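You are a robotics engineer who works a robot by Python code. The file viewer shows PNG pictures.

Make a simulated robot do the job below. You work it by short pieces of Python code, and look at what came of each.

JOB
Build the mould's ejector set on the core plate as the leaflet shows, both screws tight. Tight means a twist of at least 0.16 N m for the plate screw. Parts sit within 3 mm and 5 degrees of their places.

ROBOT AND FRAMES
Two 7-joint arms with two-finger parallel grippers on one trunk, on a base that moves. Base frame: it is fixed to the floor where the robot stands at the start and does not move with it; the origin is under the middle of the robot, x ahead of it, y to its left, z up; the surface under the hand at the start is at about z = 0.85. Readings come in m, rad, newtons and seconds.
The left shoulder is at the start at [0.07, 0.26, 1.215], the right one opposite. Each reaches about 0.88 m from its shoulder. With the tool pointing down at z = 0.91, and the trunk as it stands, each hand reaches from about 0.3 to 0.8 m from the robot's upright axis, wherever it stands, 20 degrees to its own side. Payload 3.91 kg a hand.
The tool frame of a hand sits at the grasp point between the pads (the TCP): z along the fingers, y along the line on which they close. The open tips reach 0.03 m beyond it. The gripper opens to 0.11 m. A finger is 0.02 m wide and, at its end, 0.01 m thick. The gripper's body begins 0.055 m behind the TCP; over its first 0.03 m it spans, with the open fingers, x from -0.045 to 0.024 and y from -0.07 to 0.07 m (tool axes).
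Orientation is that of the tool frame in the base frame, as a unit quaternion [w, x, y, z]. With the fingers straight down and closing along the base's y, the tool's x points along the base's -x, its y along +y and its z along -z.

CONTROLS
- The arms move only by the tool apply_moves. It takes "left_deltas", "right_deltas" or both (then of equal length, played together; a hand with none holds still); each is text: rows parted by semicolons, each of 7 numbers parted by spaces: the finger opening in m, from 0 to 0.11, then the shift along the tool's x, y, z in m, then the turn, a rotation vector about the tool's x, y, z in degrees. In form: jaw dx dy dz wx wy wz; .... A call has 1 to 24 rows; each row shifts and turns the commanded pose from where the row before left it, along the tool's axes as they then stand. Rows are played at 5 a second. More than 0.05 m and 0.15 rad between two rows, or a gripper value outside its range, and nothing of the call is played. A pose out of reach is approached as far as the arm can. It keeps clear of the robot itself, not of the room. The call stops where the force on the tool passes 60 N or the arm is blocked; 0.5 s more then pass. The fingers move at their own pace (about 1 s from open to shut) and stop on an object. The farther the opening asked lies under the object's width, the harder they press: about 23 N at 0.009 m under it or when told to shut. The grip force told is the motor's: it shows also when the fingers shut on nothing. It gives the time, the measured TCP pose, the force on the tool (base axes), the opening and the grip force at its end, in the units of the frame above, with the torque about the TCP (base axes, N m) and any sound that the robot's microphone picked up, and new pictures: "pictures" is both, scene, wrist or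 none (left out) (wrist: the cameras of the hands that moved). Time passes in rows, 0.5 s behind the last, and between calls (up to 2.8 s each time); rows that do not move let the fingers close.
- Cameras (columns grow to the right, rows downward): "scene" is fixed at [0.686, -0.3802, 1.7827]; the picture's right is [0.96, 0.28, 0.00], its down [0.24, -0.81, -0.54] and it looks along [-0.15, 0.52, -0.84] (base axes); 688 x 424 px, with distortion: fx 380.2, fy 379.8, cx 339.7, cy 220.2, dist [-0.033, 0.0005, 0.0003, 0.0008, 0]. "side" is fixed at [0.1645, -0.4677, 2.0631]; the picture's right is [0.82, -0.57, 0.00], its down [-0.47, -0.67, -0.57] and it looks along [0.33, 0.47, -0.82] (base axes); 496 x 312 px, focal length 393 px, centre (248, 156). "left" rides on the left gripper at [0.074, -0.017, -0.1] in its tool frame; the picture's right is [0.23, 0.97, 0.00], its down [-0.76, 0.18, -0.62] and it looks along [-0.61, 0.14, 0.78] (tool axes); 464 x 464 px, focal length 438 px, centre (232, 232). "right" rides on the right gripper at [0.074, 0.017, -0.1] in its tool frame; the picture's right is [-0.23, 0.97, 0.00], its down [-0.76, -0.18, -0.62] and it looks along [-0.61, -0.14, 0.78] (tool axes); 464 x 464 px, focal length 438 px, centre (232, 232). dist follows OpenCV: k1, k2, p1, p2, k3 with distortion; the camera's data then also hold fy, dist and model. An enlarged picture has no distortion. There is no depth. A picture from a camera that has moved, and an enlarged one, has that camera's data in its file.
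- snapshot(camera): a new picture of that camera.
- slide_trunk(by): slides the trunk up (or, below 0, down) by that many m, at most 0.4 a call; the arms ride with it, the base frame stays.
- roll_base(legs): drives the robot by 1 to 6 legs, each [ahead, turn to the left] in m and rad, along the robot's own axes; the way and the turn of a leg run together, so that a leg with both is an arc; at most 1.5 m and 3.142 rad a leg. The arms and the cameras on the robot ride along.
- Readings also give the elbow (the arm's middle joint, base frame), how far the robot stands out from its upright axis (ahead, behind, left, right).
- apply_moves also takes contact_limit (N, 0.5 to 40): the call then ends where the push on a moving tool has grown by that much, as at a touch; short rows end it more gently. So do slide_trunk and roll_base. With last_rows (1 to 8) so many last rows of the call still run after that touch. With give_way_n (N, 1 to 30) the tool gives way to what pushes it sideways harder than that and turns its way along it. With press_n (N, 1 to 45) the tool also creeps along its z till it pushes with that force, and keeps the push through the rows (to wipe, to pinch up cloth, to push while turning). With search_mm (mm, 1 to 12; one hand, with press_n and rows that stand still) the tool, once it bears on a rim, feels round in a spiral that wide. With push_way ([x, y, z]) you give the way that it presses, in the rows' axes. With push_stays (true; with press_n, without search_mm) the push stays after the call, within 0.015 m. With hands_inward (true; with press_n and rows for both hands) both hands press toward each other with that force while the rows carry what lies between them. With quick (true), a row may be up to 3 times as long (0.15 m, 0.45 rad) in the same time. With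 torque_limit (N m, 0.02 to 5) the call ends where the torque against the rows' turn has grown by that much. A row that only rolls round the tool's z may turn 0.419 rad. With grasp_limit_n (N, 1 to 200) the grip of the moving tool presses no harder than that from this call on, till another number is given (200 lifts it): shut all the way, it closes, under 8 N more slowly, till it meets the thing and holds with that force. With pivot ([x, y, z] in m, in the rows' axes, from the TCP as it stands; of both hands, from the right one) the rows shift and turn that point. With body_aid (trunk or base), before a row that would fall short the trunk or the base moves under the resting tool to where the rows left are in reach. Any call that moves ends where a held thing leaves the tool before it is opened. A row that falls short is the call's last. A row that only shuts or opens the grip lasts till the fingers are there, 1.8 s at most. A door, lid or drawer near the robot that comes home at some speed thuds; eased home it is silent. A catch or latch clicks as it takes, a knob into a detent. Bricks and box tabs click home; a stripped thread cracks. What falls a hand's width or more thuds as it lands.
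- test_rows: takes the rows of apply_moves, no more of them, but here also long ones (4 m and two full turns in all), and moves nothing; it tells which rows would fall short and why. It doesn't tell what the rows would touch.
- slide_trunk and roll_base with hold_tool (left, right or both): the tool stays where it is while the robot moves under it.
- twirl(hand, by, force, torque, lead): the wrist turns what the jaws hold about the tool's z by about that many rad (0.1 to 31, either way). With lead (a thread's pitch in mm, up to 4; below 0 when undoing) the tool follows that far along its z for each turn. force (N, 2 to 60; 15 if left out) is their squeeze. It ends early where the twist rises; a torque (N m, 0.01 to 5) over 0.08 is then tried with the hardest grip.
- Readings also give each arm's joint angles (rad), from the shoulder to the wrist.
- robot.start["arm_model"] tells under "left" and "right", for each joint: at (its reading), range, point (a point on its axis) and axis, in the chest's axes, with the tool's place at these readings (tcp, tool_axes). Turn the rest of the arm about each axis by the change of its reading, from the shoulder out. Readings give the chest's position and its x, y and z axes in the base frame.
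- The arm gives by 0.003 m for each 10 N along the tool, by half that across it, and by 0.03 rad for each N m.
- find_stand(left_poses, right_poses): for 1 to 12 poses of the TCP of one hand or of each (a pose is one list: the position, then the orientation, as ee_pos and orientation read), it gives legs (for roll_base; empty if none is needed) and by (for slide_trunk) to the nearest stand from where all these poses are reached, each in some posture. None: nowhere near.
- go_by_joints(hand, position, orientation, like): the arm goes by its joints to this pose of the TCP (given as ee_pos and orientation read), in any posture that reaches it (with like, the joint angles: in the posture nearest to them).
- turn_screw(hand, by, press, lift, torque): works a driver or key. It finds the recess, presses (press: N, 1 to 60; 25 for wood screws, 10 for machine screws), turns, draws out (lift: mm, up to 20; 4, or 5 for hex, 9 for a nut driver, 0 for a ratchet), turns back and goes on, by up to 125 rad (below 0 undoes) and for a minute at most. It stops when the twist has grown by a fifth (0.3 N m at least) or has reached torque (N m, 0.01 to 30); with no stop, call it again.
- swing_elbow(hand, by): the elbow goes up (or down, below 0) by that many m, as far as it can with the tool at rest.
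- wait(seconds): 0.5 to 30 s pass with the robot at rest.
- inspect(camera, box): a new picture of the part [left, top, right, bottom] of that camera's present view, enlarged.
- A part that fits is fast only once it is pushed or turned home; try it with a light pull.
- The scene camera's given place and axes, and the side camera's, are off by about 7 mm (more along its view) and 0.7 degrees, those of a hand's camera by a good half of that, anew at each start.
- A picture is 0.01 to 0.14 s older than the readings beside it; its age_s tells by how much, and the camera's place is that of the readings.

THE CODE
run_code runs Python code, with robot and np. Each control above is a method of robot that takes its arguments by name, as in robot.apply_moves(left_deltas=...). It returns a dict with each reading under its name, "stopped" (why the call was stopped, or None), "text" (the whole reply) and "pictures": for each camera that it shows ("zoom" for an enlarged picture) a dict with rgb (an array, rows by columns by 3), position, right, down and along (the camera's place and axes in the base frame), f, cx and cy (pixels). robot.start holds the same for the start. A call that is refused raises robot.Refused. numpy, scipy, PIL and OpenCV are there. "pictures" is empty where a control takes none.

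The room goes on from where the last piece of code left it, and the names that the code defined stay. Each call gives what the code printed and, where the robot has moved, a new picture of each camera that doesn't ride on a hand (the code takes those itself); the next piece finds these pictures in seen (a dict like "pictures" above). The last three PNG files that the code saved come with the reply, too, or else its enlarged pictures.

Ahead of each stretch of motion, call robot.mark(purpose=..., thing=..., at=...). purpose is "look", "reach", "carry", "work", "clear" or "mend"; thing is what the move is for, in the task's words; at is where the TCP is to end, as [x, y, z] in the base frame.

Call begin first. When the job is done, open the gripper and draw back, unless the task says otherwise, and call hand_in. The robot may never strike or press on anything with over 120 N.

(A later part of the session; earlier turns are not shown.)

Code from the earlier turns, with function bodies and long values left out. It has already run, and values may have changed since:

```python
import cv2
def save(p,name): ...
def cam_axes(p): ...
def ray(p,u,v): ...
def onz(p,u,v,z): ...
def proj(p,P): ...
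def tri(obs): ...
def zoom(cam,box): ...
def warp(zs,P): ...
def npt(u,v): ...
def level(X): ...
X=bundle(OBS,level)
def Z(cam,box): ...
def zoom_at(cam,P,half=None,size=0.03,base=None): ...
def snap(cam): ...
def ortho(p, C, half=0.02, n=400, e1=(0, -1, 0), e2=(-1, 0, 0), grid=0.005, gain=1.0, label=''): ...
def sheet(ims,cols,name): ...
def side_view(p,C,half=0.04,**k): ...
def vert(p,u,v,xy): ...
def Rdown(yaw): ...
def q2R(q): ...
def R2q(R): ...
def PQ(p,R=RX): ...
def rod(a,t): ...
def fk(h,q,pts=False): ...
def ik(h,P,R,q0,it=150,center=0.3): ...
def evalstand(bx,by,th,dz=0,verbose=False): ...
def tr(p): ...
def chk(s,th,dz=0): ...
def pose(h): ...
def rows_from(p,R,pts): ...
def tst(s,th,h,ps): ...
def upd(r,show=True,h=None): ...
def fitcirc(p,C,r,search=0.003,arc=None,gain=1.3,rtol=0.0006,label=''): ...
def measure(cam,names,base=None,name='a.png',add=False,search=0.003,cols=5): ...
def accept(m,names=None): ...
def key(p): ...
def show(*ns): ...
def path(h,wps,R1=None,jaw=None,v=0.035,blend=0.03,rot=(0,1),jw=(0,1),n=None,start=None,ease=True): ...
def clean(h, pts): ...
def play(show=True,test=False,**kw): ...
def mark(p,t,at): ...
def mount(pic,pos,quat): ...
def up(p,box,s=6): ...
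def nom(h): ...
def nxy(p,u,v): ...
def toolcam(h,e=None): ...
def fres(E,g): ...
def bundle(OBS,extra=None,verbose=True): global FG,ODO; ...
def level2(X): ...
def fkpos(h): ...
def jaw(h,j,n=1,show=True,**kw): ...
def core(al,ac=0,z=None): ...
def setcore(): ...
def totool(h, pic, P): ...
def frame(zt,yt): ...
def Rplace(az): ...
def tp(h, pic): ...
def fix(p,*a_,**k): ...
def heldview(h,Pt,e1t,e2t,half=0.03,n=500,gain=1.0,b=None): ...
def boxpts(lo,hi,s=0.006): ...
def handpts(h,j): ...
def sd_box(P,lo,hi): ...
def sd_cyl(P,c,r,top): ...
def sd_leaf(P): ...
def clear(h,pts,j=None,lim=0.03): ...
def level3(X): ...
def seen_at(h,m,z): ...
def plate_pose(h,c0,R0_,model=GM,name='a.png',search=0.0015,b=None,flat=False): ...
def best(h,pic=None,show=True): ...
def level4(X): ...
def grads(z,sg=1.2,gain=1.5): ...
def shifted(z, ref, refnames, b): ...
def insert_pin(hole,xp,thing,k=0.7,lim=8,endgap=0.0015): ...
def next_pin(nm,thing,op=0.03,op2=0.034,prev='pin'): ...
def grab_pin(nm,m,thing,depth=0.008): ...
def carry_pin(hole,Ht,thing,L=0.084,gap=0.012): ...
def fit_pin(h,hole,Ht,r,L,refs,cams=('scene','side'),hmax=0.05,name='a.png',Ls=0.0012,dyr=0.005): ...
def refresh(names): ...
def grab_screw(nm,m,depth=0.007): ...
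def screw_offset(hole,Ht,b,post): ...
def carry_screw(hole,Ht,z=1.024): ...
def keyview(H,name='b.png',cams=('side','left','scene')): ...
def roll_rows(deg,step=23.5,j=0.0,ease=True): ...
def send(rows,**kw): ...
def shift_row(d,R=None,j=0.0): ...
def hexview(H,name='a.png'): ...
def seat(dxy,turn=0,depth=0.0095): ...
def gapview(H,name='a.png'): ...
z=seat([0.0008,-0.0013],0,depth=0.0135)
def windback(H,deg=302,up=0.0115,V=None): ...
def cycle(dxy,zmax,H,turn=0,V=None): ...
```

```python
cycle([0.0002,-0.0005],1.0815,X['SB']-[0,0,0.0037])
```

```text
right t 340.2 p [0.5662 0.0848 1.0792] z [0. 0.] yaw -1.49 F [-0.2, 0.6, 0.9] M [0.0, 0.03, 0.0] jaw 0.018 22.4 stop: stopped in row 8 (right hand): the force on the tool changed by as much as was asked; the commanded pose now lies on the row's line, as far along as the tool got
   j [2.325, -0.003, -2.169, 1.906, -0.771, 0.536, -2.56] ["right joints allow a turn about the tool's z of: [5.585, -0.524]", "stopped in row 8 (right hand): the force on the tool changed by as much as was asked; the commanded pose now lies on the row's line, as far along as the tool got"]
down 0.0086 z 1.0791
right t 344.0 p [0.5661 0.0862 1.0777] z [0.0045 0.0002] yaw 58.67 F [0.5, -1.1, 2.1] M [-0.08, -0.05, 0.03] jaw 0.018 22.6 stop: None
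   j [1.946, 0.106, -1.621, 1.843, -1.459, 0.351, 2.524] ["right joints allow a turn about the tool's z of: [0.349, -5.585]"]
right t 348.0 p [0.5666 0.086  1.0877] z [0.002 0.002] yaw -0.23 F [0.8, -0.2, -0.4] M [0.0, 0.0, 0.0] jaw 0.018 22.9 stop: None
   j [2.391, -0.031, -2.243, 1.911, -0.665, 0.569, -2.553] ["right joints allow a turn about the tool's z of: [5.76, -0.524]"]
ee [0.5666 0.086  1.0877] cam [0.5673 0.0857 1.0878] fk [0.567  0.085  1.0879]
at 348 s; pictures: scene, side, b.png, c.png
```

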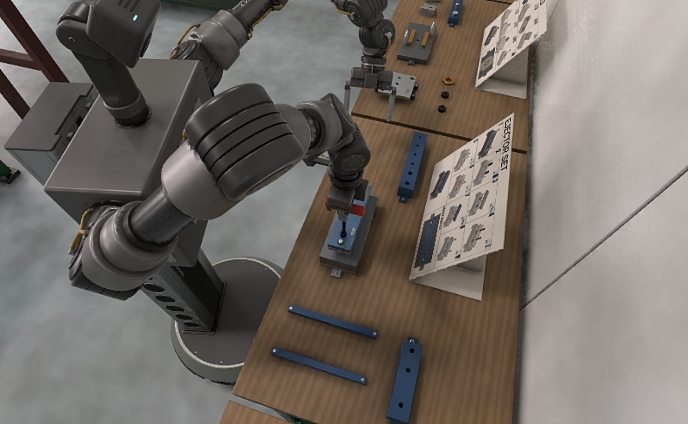

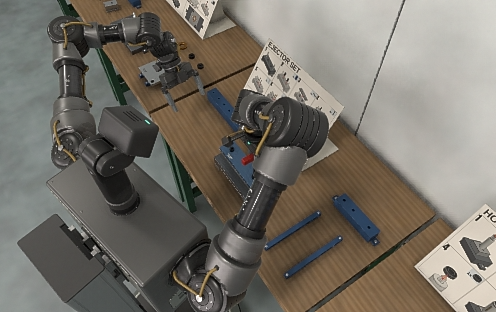

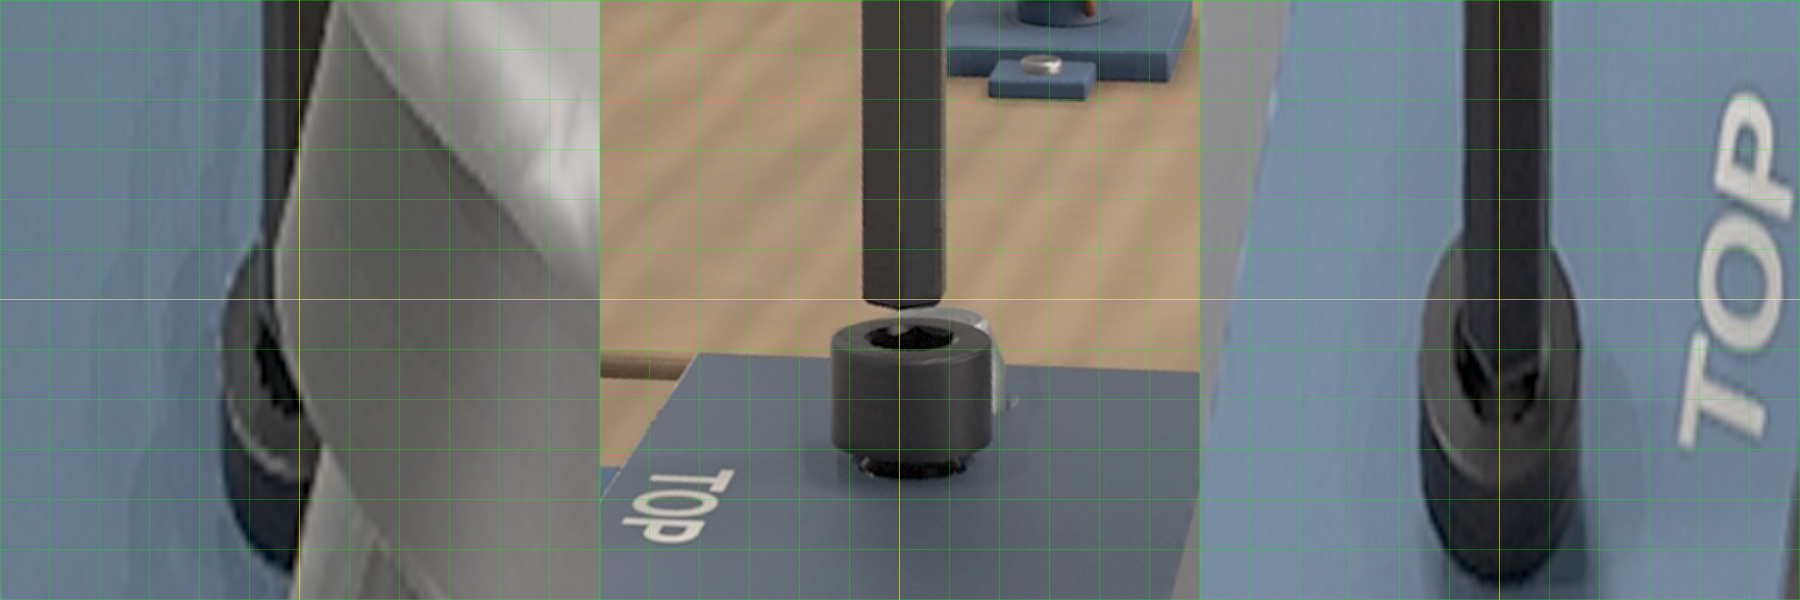

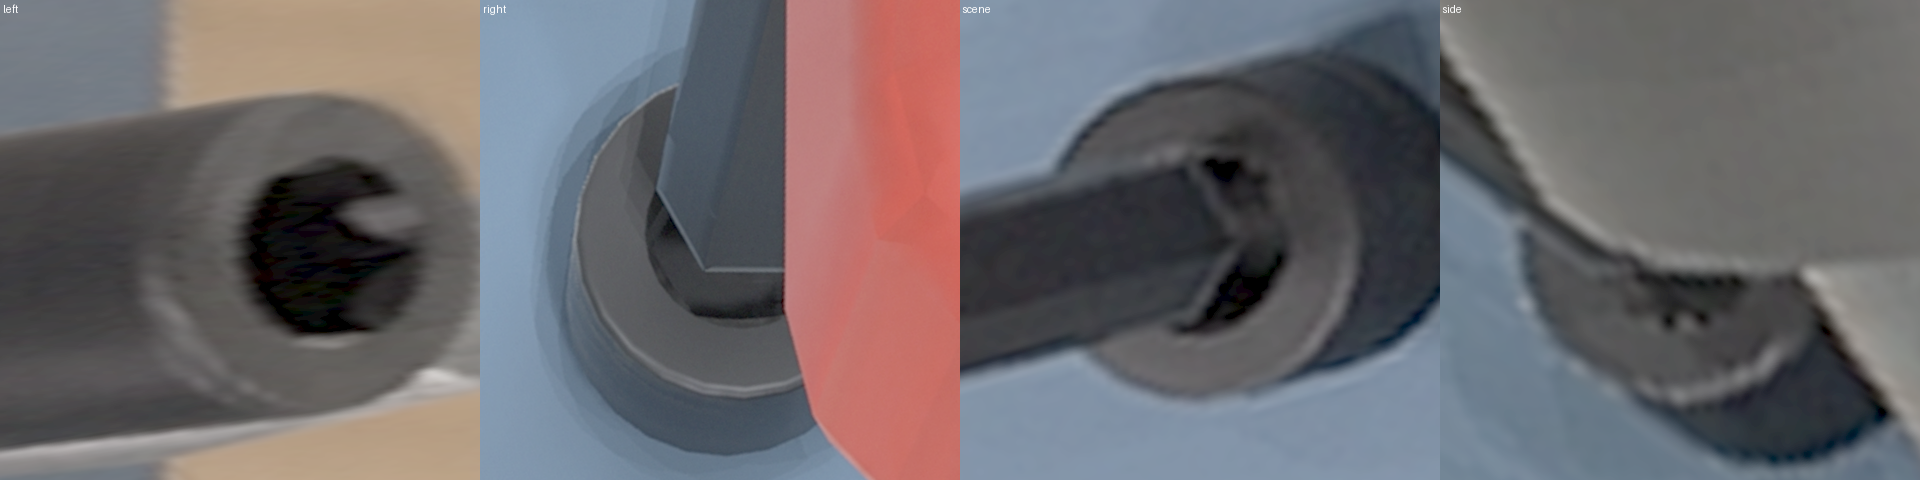

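```python
cycle([-0.0007,0],1.0803,X['SB']-[0,0,0.005],turn=1.5,V=X['VB'])
```

```text
right t 349.8 p [0.5666 0.0846 1.0777] z [0.0061 0.0059] yaw -1.49 F [0.9, 0.9, 0.3] M [0.05, -0.14, 0.0] jaw 0.018 23.0 stop: None
   j [2.372, -0.033, -2.243, 1.923, -0.667, 0.536, -2.524] ["right joints allow a turn about the tool's z of: [5.585, -0.524]"]
down 0.0101 z 1.0776
right t 353.7 p [0.5661 0.0857 1.0764] z [0.007  0.0039] yaw 57.9 F [1.7, 1.3, 2.1] M [0.11, -0.15, 0.02] jaw 0.018 23.2 stop: None
   j [1.976, 0.108, -1.667, 1.859, -1.401, 0.363, 2.553] ["right joints allow a turn about the tool's z of: [0.349, -5.76]"]
right t 357.9 p [0.5644 0.0862 1.0862] z [ 0.004 -0.   ] yaw -0.92 F [0.4, 0.1, -0.9] M [-0.01, -0.03, 0.01] jaw 0.018 22.5 stop: None
   j [2.37, -0.019, -2.211, 1.916, -0.707, 0.555, -2.548] ["right joints allow a turn about the tool's z of: [5.585, -0.524]"]
ee [0.5644 0.0862 1.0862] cam [0.5661 0.0844 1.0862] fk [0.5644 0.0863 1.0856]
at 358 s; pictures: scene, side, b.png, c.png, a.png
```

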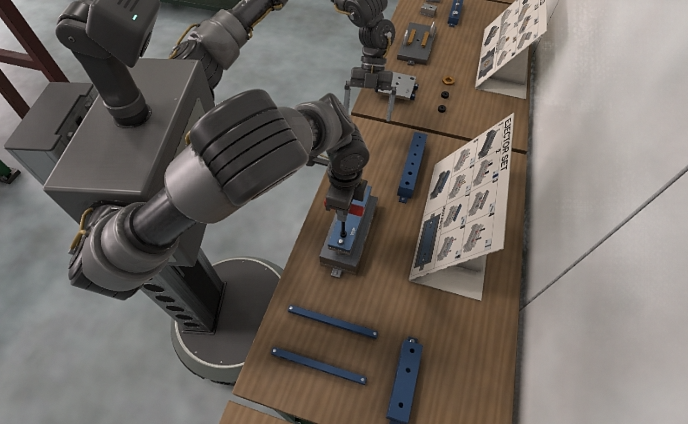

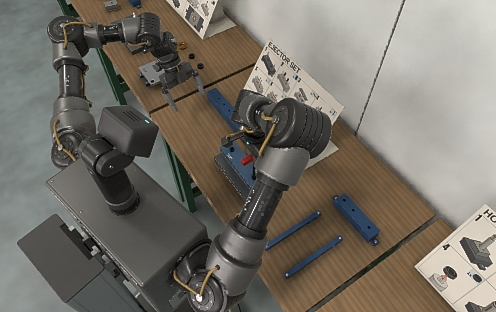

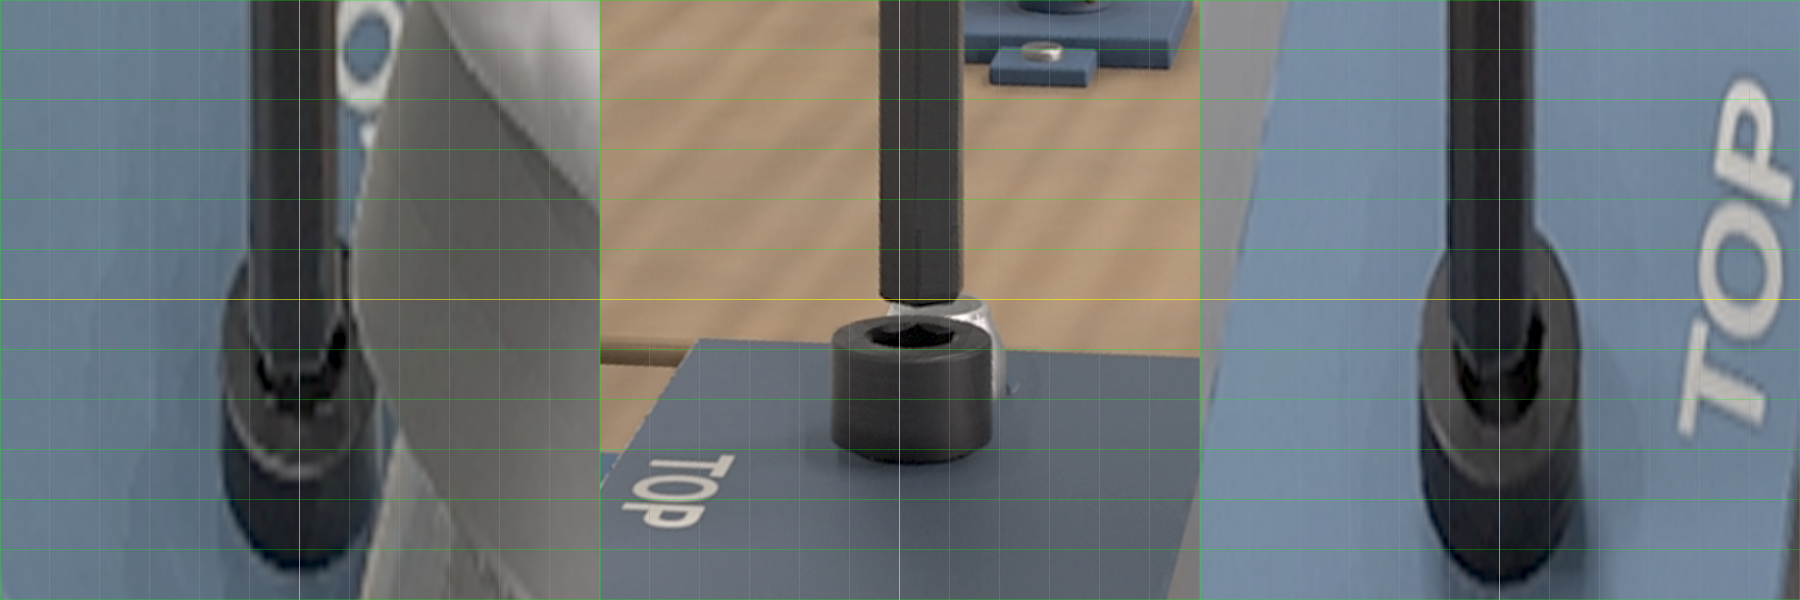

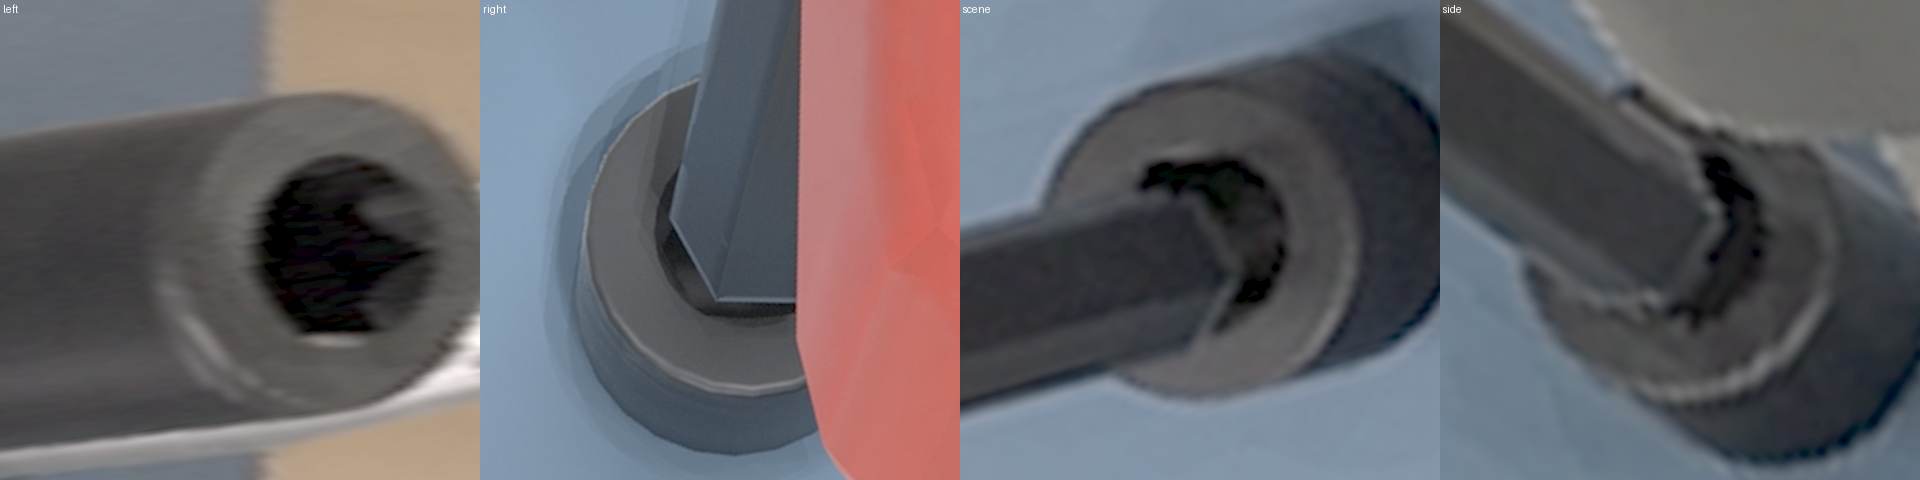

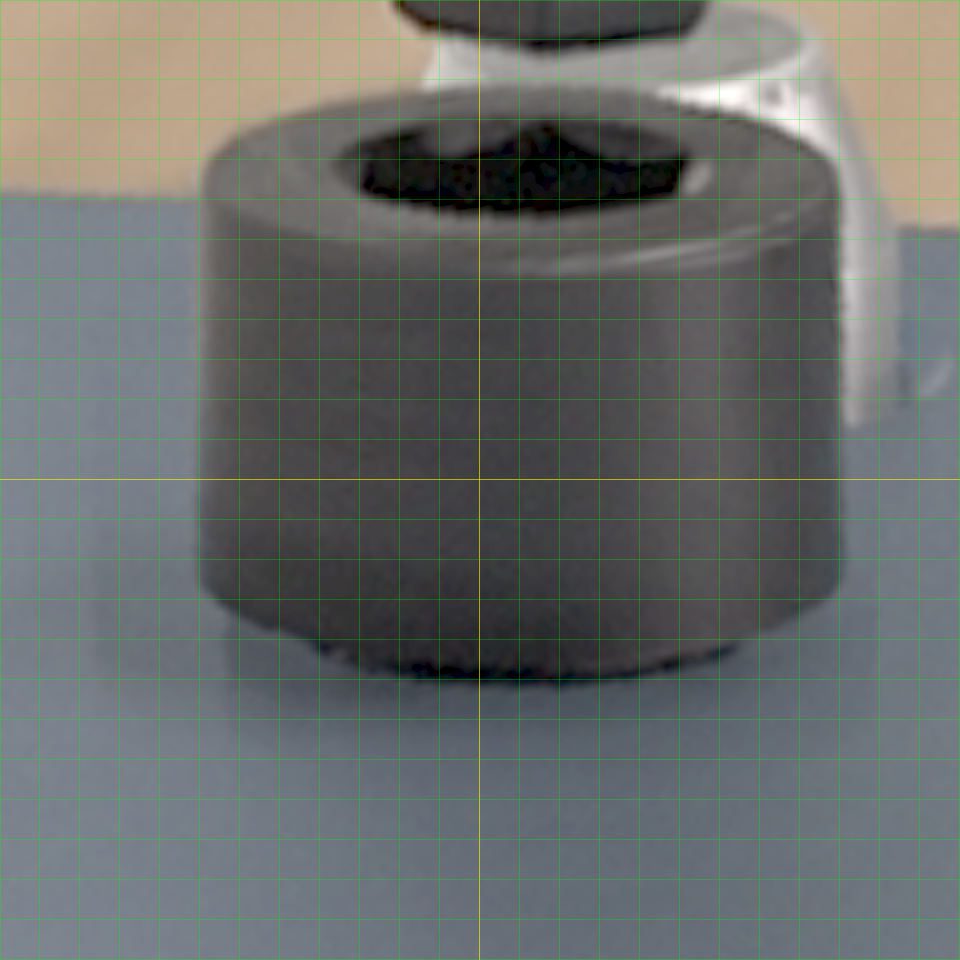

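```python
z=seat([0.0009,0],1,depth=0.011)
assert z<1.079
p,R=pose('right'); mark('work','plate screw',p+[0,0,-0.001])
r=send(['0 0 0 0 0 0 %.1f'%a for a in [10,20,20,20,20,20,20,16,12,9,7,5]+[4]*12],press_n=5,torque_limit=0.14)
if not r['stopped']:
    r=send(['0 0 0 0 0 0 4']*20,press_n=5,torque_limit=0.14)
gapview(X['VB'])
```

```text
right t 360.2 p [0.5646 0.0865 1.0767] z [ 0.004  -0.0001] yaw -1.95 F [0.0, -0.2, 0.0] M [-0.04, 0.06, -0.01] jaw 0.018 23.2 stop: stopped in row 8 (right hand): the force on the tool changed by as much as was asked; the commanded pose now lies on the row's line, as far along as the tool got
   j [2.347, -0.024, -2.217, 1.915, -0.709, 0.532, -2.532] ["right joints allow a turn about the tool's z of: [5.585, -0.524]", "stopped in row 8 (right hand): the force on the tool changed by as much as was asked; the commanded pose now lies on the row's line, as far along as the tool got"]
down 0.0095 z 1.0767
right t 365.4 p [0.5653 0.0846 1.0765] z [-0.0002  0.0045] yaw 131.33 F [-2.5, 0.7, 3.3] M [0.1, 0.17, 0.0] jaw 0.018 23.1 stop: None
   j [2.044, 0.099, -1.772, 1.864, -1.283, 0.405, 1.283] ["right joints allow a turn about the tool's z of: [1.745, -4.363]"]
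right t 368.8 p [0.5669 0.0843 1.0759] z [-0.002   0.0087] yaw 78.64 F [-0.1, 1.6, 0.1] M [0.13, 0.04, 0.01] jaw 0.018 22.5 stop: stopped in row 15 (right hand): the torque grew by the amount asked; the commanded pose is now the measured one
   j [1.977, 0.113, -1.679, 1.855, -1.386, 0.368, 2.185] ["right joints allow a turn about the tool's z of: [0.698, -5.411]", 'stopped in row 15 (right hand): the torque grew by the amount asked; the commanded pose is now the measured one']
at 369 s; pictures: scene, side, a.png
```

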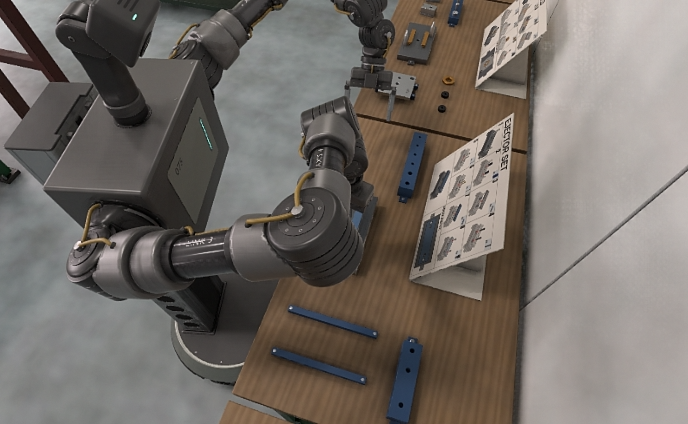

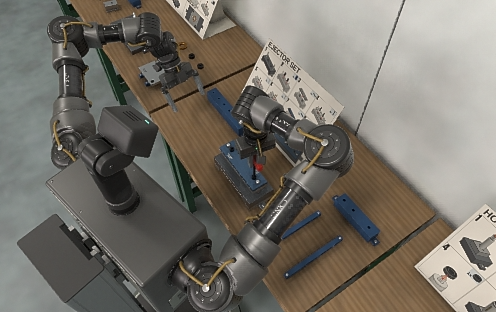

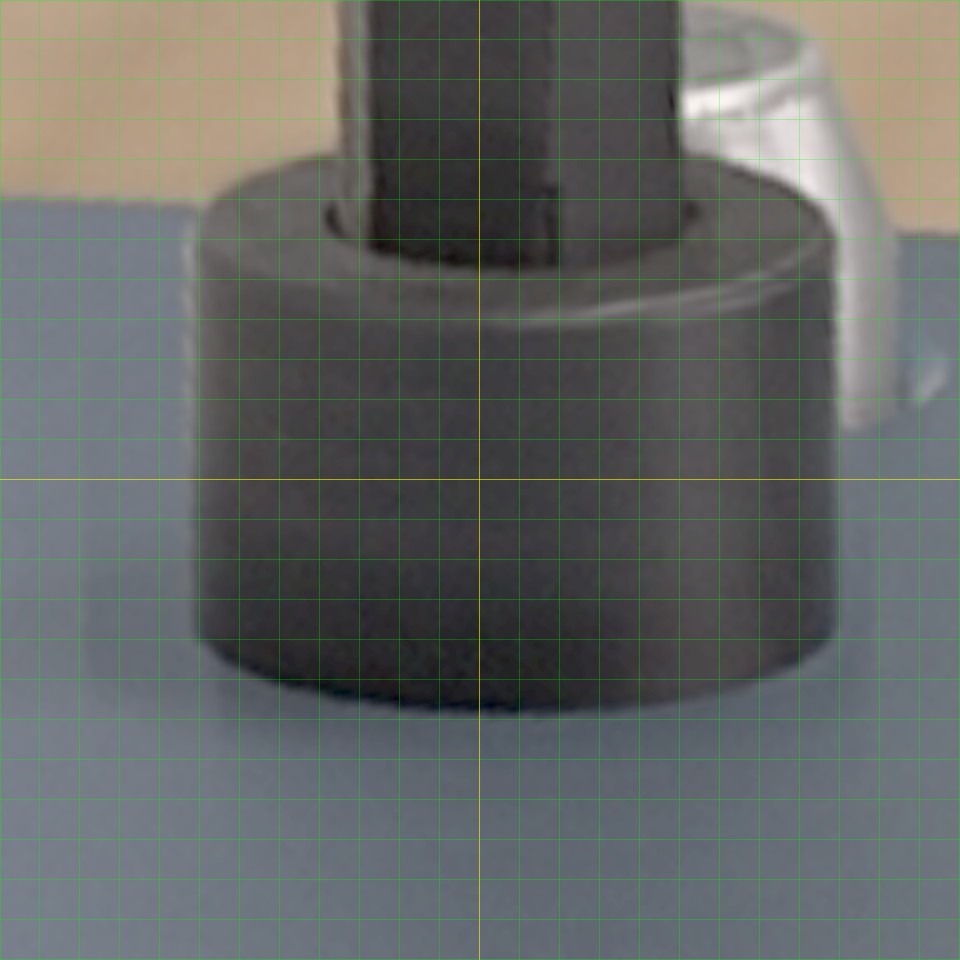

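```python
p,R=pose('right'); mark('work','plate screw',p)
r=send(['0 0 0 0.0002 0 0 0.92']*6+['0 0 0 0 0 0 0']*3,torque_limit=0.35)
```

```text
right t 371.6 p [0.5651 0.0858 1.0762] z [-0.0024  0.0032] yaw 73.9 F [-1.3, 0.2, 3.7] M [-0.04, 0.09, 0.26] jaw 0.018 23.0 stop: None
   j [2.094, 0.089, -1.845, 1.869, -1.196, 0.435, 2.304] ["right joints allow a turn about the tool's z of: [0.698, -5.585]"]
at 372 s; pictures: scene, side
```

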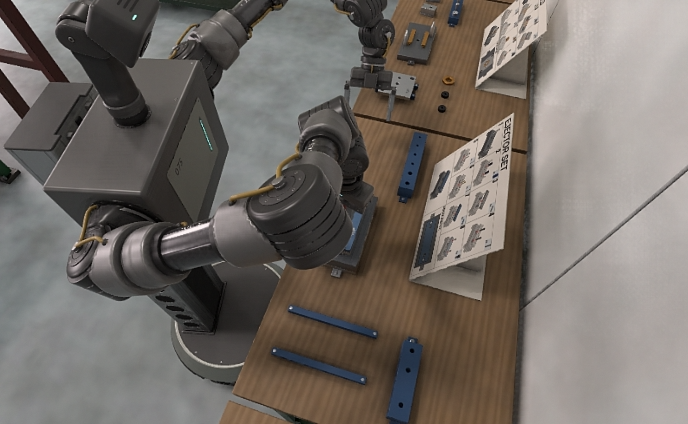

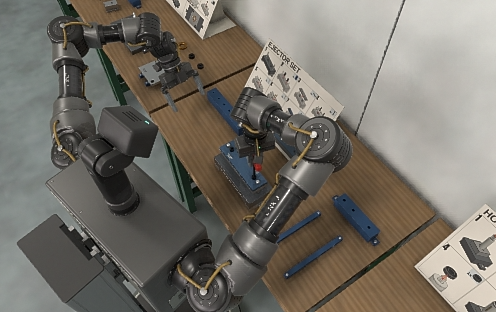

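```python
p,R=pose('right'); yaw0=73.9-360
Tk=np.array([0.7935,-0.244,1.011])
mark('carry','hex key',[Tk[0],Tk[1],0.9645])
Ra_=Rdown(np.radians(yaw0+4))
pts=[(p,Ra_,0.0)]+[(p+[0,0,dz],Ra_,0.0) for dz in (0.005,0.016,0.03)]
P0=p+[0,0,0.03]
pts+=[(P0,Rdown(np.radians(yaw0+4+a_)),0.0) for a_ in (14,37,60,76)]
start=(P0,Rdown(np.radians(yaw0+80)),0.0)
seg=path('right',[[0.72,-0.13,1.10],[Tk[0],Tk[1],1.06],Tk],None,0.0,start=start,blend=[0.08,0.03],n=16)
y0=yaw0+80; ys=y0+(-90.5-y0)*np.minimum(1,np.arange(1,17)/14.5)
pts+=[(P,Rdown(np.radians(y)),0.0) for (P,_,_),y in zip(seg,ys)]
print(len(pts),np.round([np.linalg.norm(b_[0]-a_[0]) for a_,b_ in zip(pts[:-1],pts[1:])],3),np.round(np.diff(ys),1))
print(np.round([P+[0,0,-0.111] for P,_,_ in pts[7:]],3))
play(right=pts,test=True)
```

```text
24 [0.005 0.011 0.014 0.    0.    0.    0.    0.011 0.022 0.033 0.033 0.033
 0.033 0.033 0.033 0.033 0.033 0.033 0.033 0.032 0.027 0.019 0.009] [8. 8. 8. 8. 8. 8. 8. 8. 8. 8. 8. 8. 8. 4. 0.]
[[ 0.565  0.086  0.995]
 [ 0.571  0.077  0.995]
 [ 0.584  0.059  0.994]
 [ 0.603  0.033  0.994]
 [ 0.622  0.006  0.993]
 [ 0.641 -0.02   0.992]
 [ 0.66  -0.047  0.991]
 [ 0.679 -0.073  0.991]
 [ 0.698 -0.1    0.989]
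 [ 0.716 -0.126  0.985]
 [ 0.734 -0.153  0.979]
 [ 0.752 -0.18   0.972]
 [ 0.769 -0.206  0.962]
 [ 0.785 -0.231  0.951]
 [ 0.793 -0.243  0.928]
 [ 0.794 -0.244  0.909]
 [ 0.794 -0.244  0.9  ]]
24 every row is in reach
at 372 s; pictures: scene, side
```

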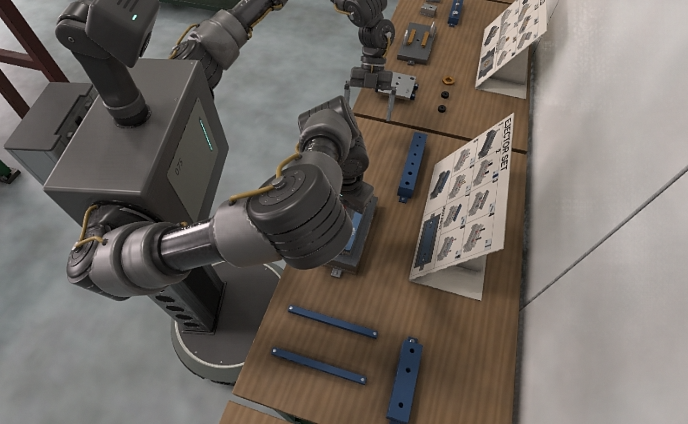

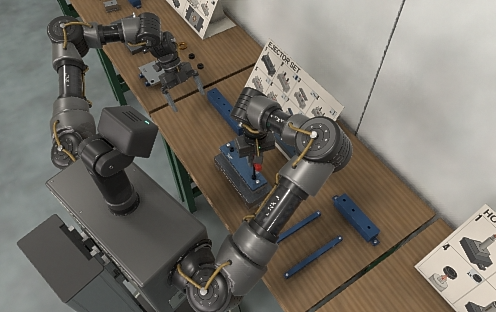

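```python
KH=X['keyhole'].copy()
zr=zoom_at('scene',KH,size=0.02); zd=zoom_at('side',KH,size=0.02)
P1,uv,i1=fitcirc(zr,KH,0.0055,search=0.002,rtol=0.001,label='scene'); P2,uv,i2=fitcirc(zd,KH,0.0055,search=0.002,rtol=0.001,label='side')
mark('carry','hex key',[Tk[0],Tk[1],0.9645])
r=play(right=pts); b=snap('right'); best('right',b)
keyview(KH)
zz=zoom_at('right',KH+[0,0,0.005],size=0.02,base=b)
sheet([cv2.resize(i1,(480,480)),cv2.resize(i2,(480,480)),ortho(zz,KH,half=0.012,n=480,gain=1.9,grid=0.002)],3,'a.png')
```

```text
right t 377.1 p [ 0.7919 -0.2488  1.011 ] z [0.0015 0.0042] yaw -91.13 F [0.3, 0.4, -1.0] M [-0.02, 0.0, 0.01] jaw 0.018 22.7 stop: None
  err mm [-1.6 -4.8  0. ] rot [ 0.24 -0.08 -0.63] rows 24
   ["right joints allow a turn about the tool's z of: [5.236, -0.873]"]
ee [ 0.7919 -0.2488  1.011 ] cam [ 0.7917 -0.2487  1.0096] fk [ 0.7913 -0.2501  1.0104]
at 377 s; pictures: scene, side, b.png, a.png
```

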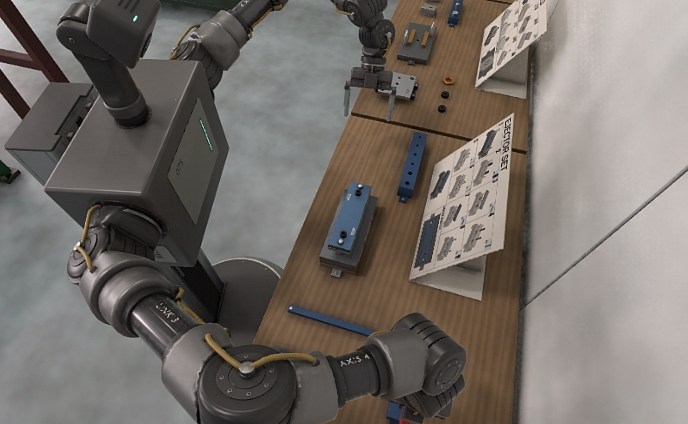

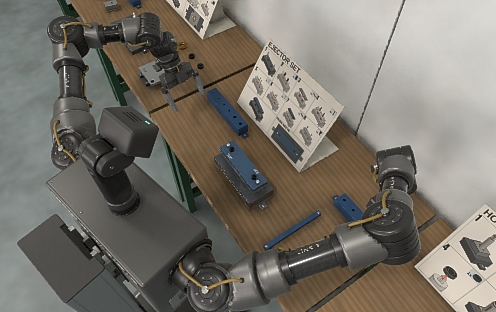

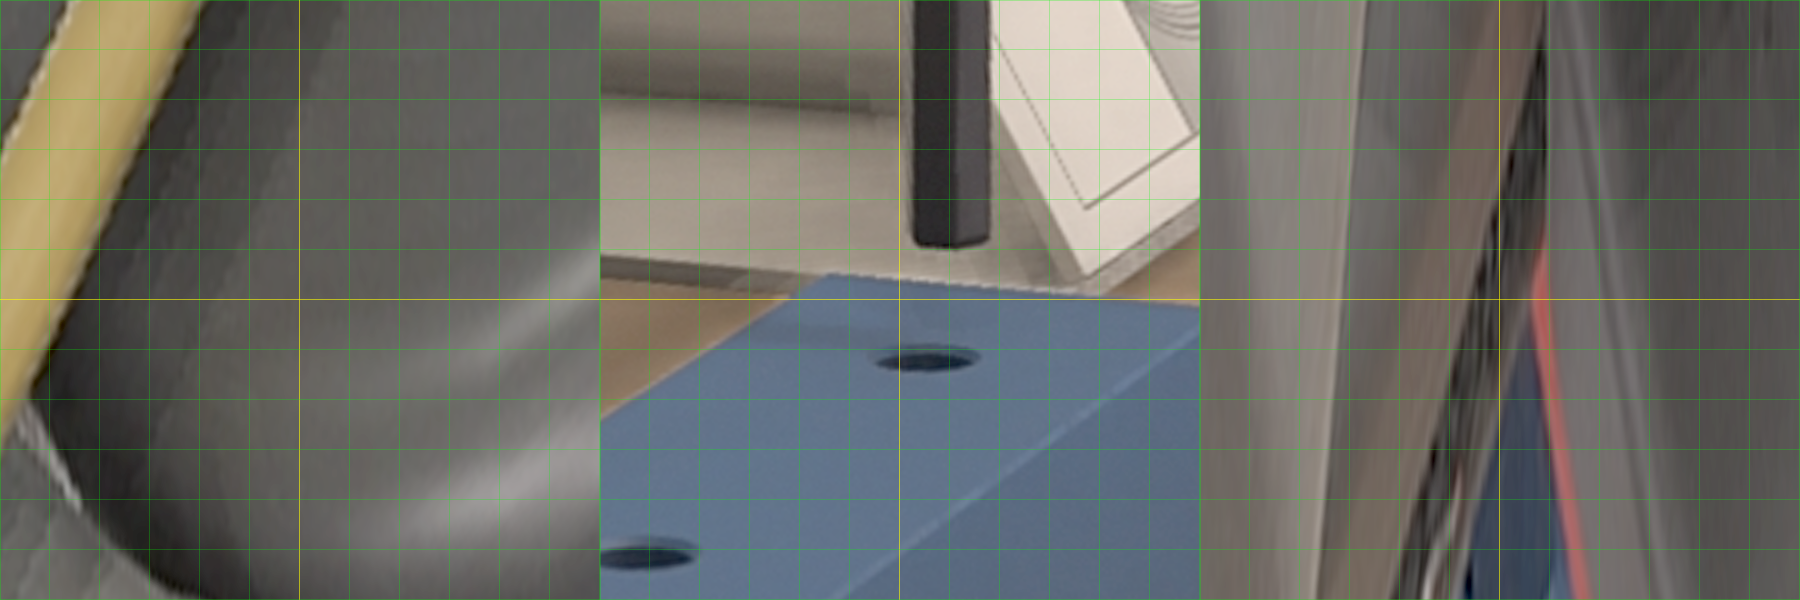

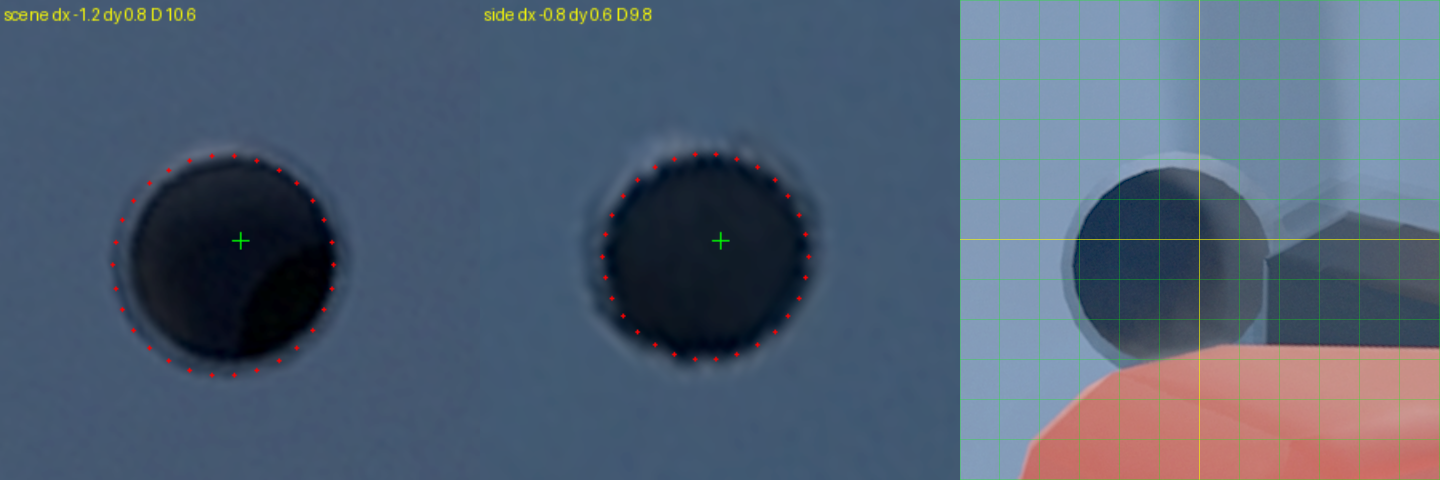

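```python
p,R=pose('right'); d=np.array([0.0011,0.0048,-0.0065])
mark('carry','hex key',[p[0]+d[0],p[1]+d[1],0.9645])
r=play(right=path('right',[p+d],v=0.004)); b=snap('right'); best('right',b)
zz=zoom_at('right',KH+[0,0,0.005],size=0.02,base=b)
sheet([ortho(zz,KH,half=0.012,n=600,gain=1.9,grid=0.002),side_view(zoom_at('left',KH,size=0.03),KH+[0,0,0.005],half=0.03,n=600,gain=1.6)],2,'a.png')
```

```text
right t 378.0 p [ 0.7923 -0.2437  1.0021] z [0.0015 0.0042] yaw -91.13 F [0.4, 0.9, -1.1] M [-0.01, -0.01, -0.03] jaw 0.018 23.4 stop: None
  err mm [-0.7  0.3 -2.4] rot [0. 0. 0.] rows 3
   ["right joints allow a turn about the tool's z of: [5.236, -0.873]"]
ee [ 0.7923 -0.2437  1.0021] cam [ 0.7932 -0.2447  1.0026] fk [ 0.7922 -0.2444  1.0043]
at 378 s; pictures: scene, side, a.png
```

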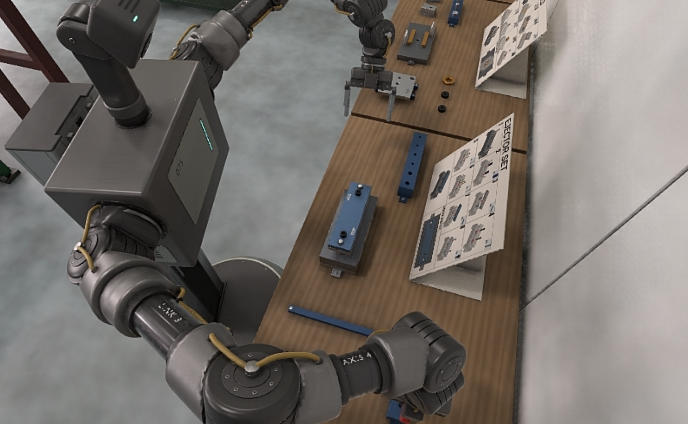

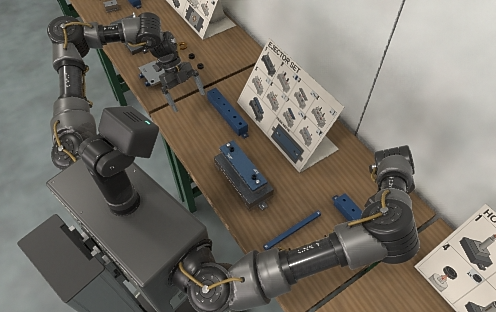

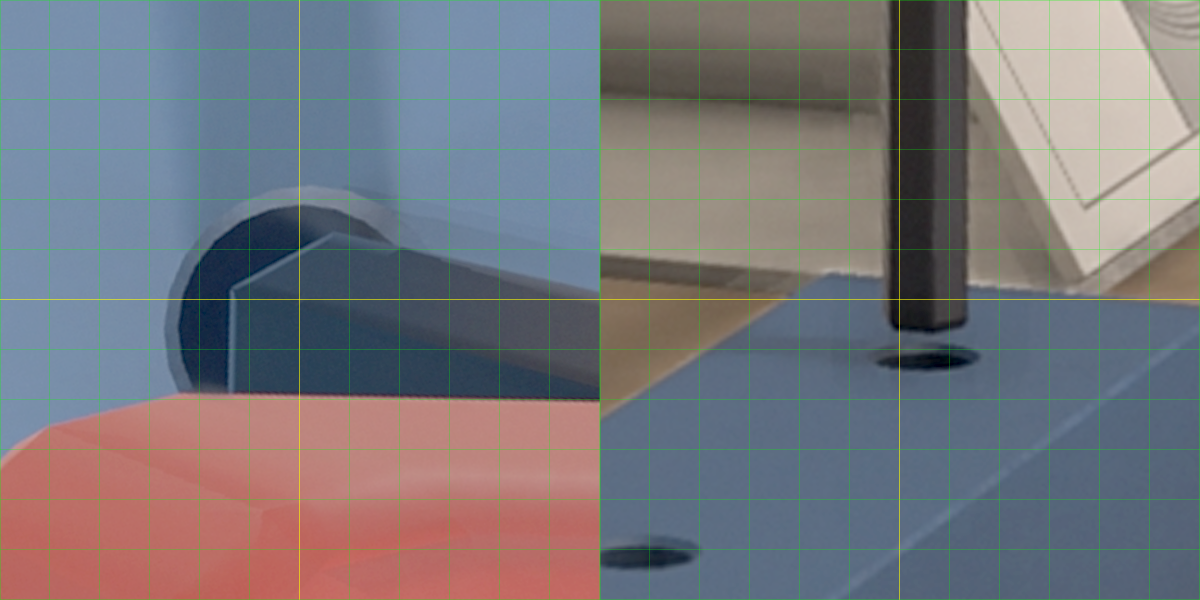

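```python
p,R=pose('right'); d=np.array([0.0003,0,0])
mark('carry','hex key',[p[0],p[1],0.9645])
r=play(right=path('right',[p+d+[0,0,-0.002],p+d+[0,0,-0.0405]],v=0.004,blend=0.001),contact_limit=6); best('right')
save(zoom_at('left',KH+[0,0,0.04],size=0.08),'a.png')
```

```text
right t 381.4 p [ 0.7931 -0.2435  0.9649] z [ 0.0028 -0.    ] yaw -91.13 F [-0.1, -0.8, 1.1] M [-0.1, 0.0, -0.01] jaw 0.018 22.9 stop: stopped in row 13 (right hand): the force on the tool changed by as much as was asked; the commanded pose now lies on the row's line, as far along as the tool got
  err mm [0.5 0.2 3.3] rot [-0.24 -0.08 -0.  ] rows 13
   ["right joints allow a turn about the tool's z of: [5.236, -0.873]", "stopped in row 13 (right hand): the force on the tool changed by as much as was asked; the commanded pose now lies on the row's line, as far along as the tool got"]
ee [ 0.7931 -0.2435  0.9649] cam [ 0.7936 -0.2434  0.9656] fk [ 0.7913 -0.2429  0.964 ]
at 381 s; pictures: scene, side, a.png
```

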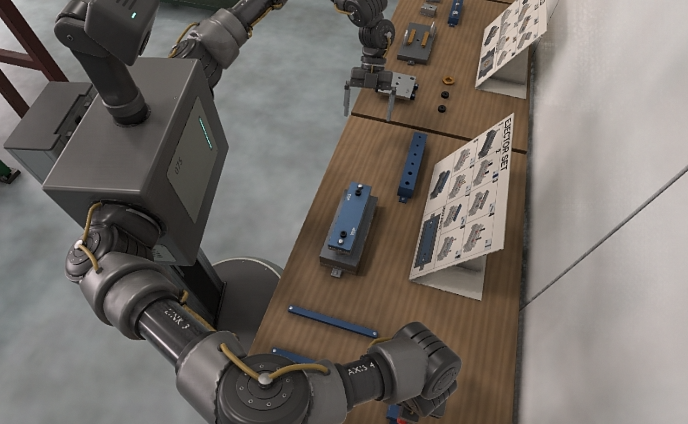

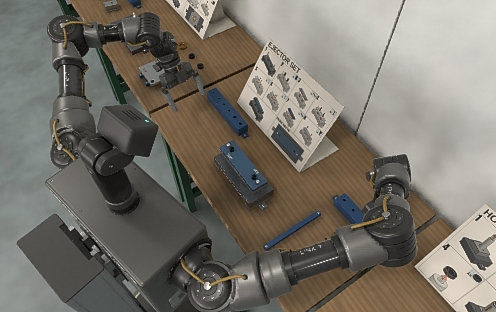

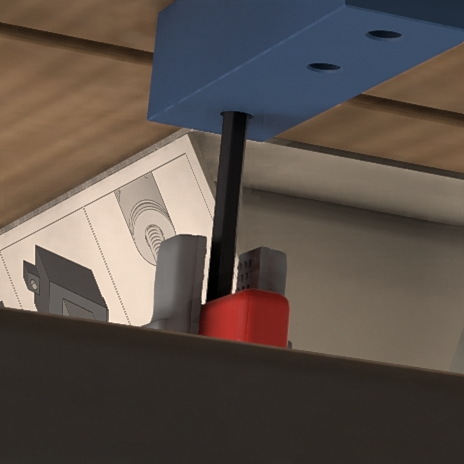

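```python
p,R=pose('right'); T=np.array([0.70,-0.22,1.13])
mark('clear','hex key',T)
r=jaw('right',0.05)
r=play(right=path('right',[p+[0,0,0.11],T],None,0.11,v=0.035,blend=0.04,jw=(0.3,0.9)))
S_=snap('scene'); D_=snap('side'); L_=snap('left')
save(zoom_at('scene',core(0,0,0.94),size=0.10,base=S_),'a.png')
save(cv2.resize(zoom_at('side',core(0,0,0.93),size=0.10,base=D_)['rgb'],None,fx=2,fy=2,interpolation=cv2.INTER_CUBIC),'b.png')
save(np.hstack([zoom_at('left',core(0.03,0,0.94),size=0.075,base=L_)['rgb'][::-1,::-1],snap('right')['rgb']]),'c.png')
for n in ('A','B'): X['S'+n]=X['V'+n]+[0,0,0.010]
ma=measure('scene',['SA','SB'],S_,None,search=0.002); mb=measure('side',['SA','SB'],D_,None,search=0.002)
for n in ('SA','SB'): print(n,np.round(tri([(fix(ma[n][0]),*ma[n][1:3]),(fix(mb[n][0]),*mb[n][1:3])])[0],4),'plate top',np.round(X['V'+n[1]],4))
```

```text
right t 382.1 p [ 0.7926 -0.2427  0.964 ] z [ 0.0028 -0.    ] yaw -91.13 F [-0.3, -0.6, -0.1] M [0.03, 0.0, -0.04] jaw 0.0497 0.0 stop: None
right t 384.4 p [ 0.6984 -0.2196  1.1313] z [ 0.0042 -0.0015] yaw -91.13 F [0.0, 1.2, -0.4] M [-0.03, -0.01, -0.01] jaw 0.1101 0.0 stop: None
  err mm [-1.6  0.4  1.3] rot [-0.08 -0.08 -0.  ] rows 9
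   ["right joints allow a turn about the tool's z of: [4.887, -1.047]"]
SA [0.5689 0.2226 0.9704] plate top [0.5684 0.2226 0.9611]
SB [0.5671 0.0865 0.9706] plate top [0.5669 0.0865 0.9611]
at 384 s; pictures: scene, side, a.png, b.png, c.png
```

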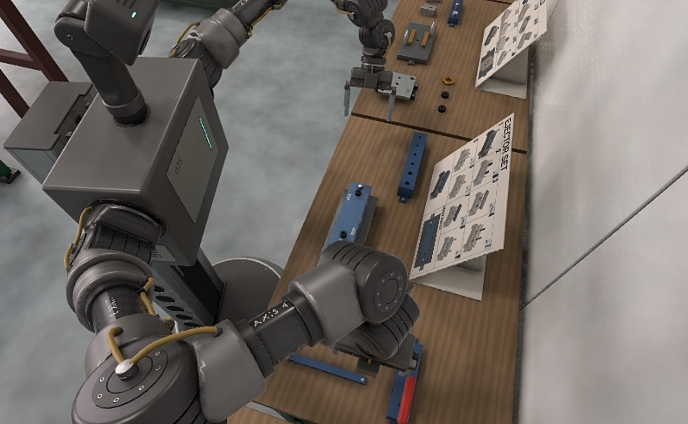

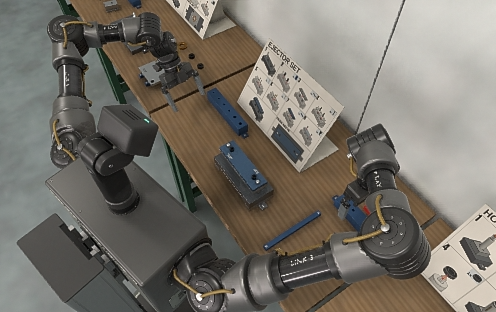

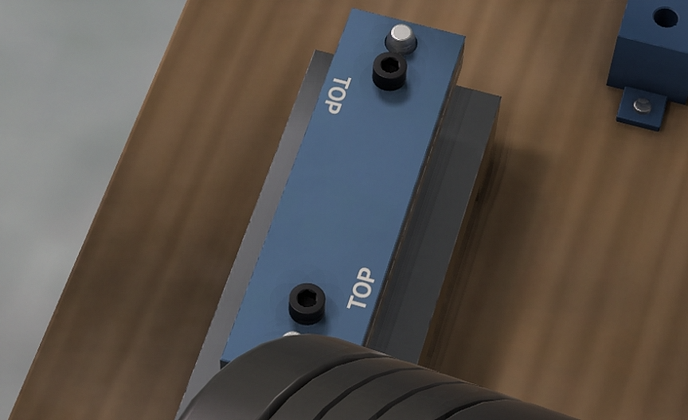

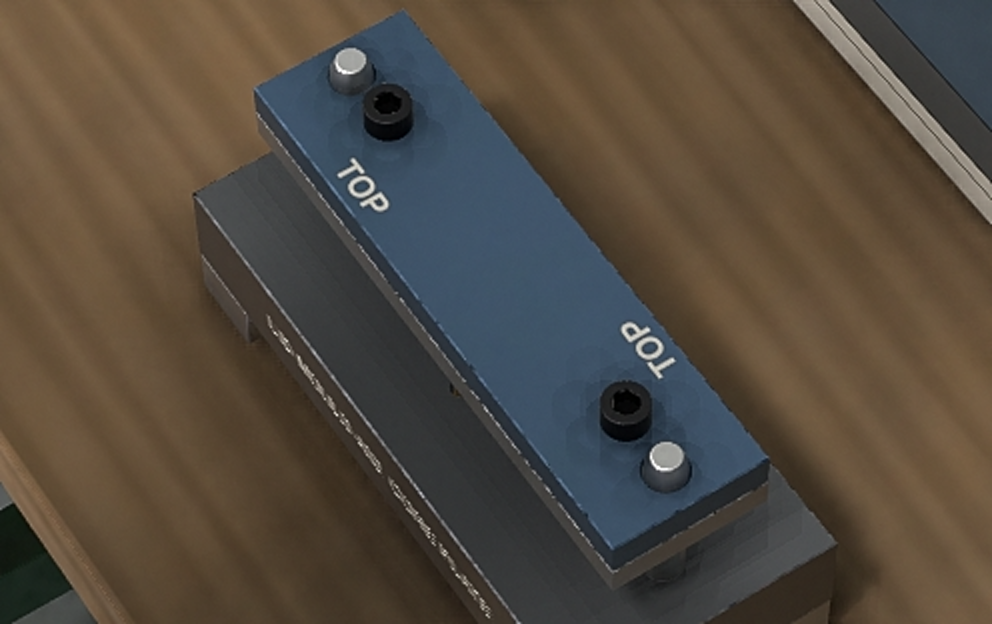

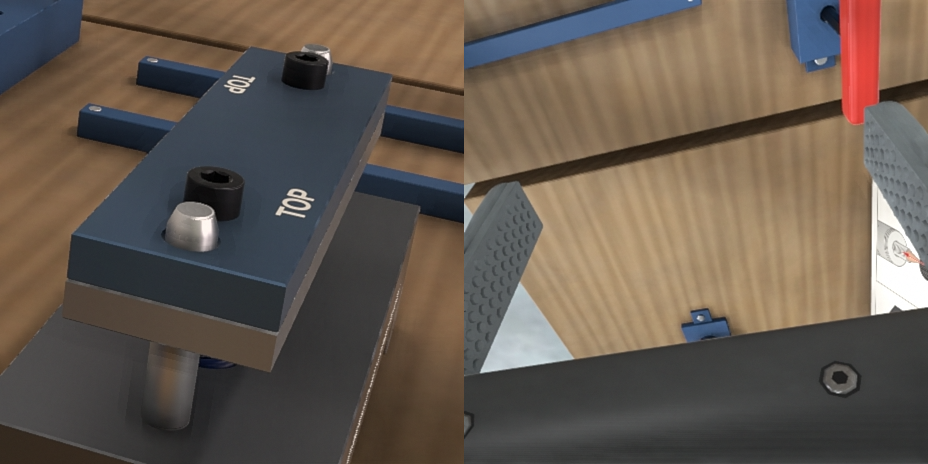

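```python
C=core(0,-0.05,0.89)
zs_=[zoom_at('side',C+[0,dy,0],size=0.04) for dy in (-0.05,0,0.05)]
im=ortho(zs_,C,half=0.1,n=1400,e1=(-0.012,-1,0),e2=(0,0,-1),grid=0,gain=1.4)[550:850]
save(im,'a.png')
```

```text
at 384 s; pictures: a.png
```

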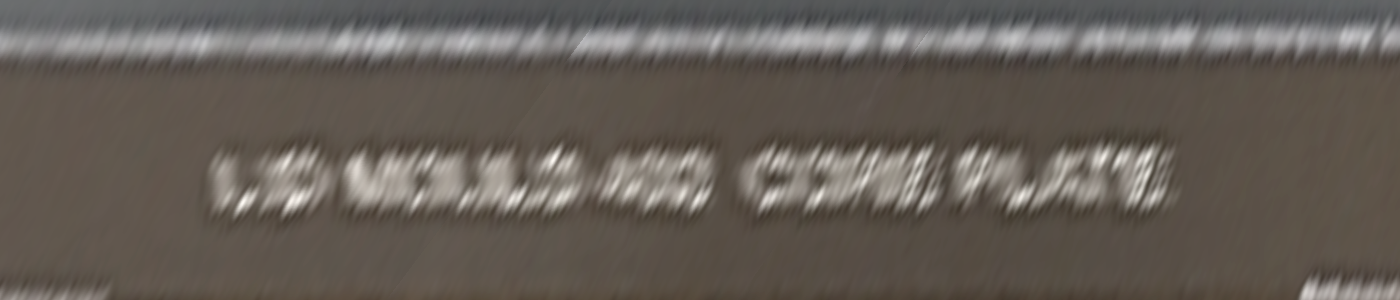

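Request:
hand_in()

```text
Handed in.
```

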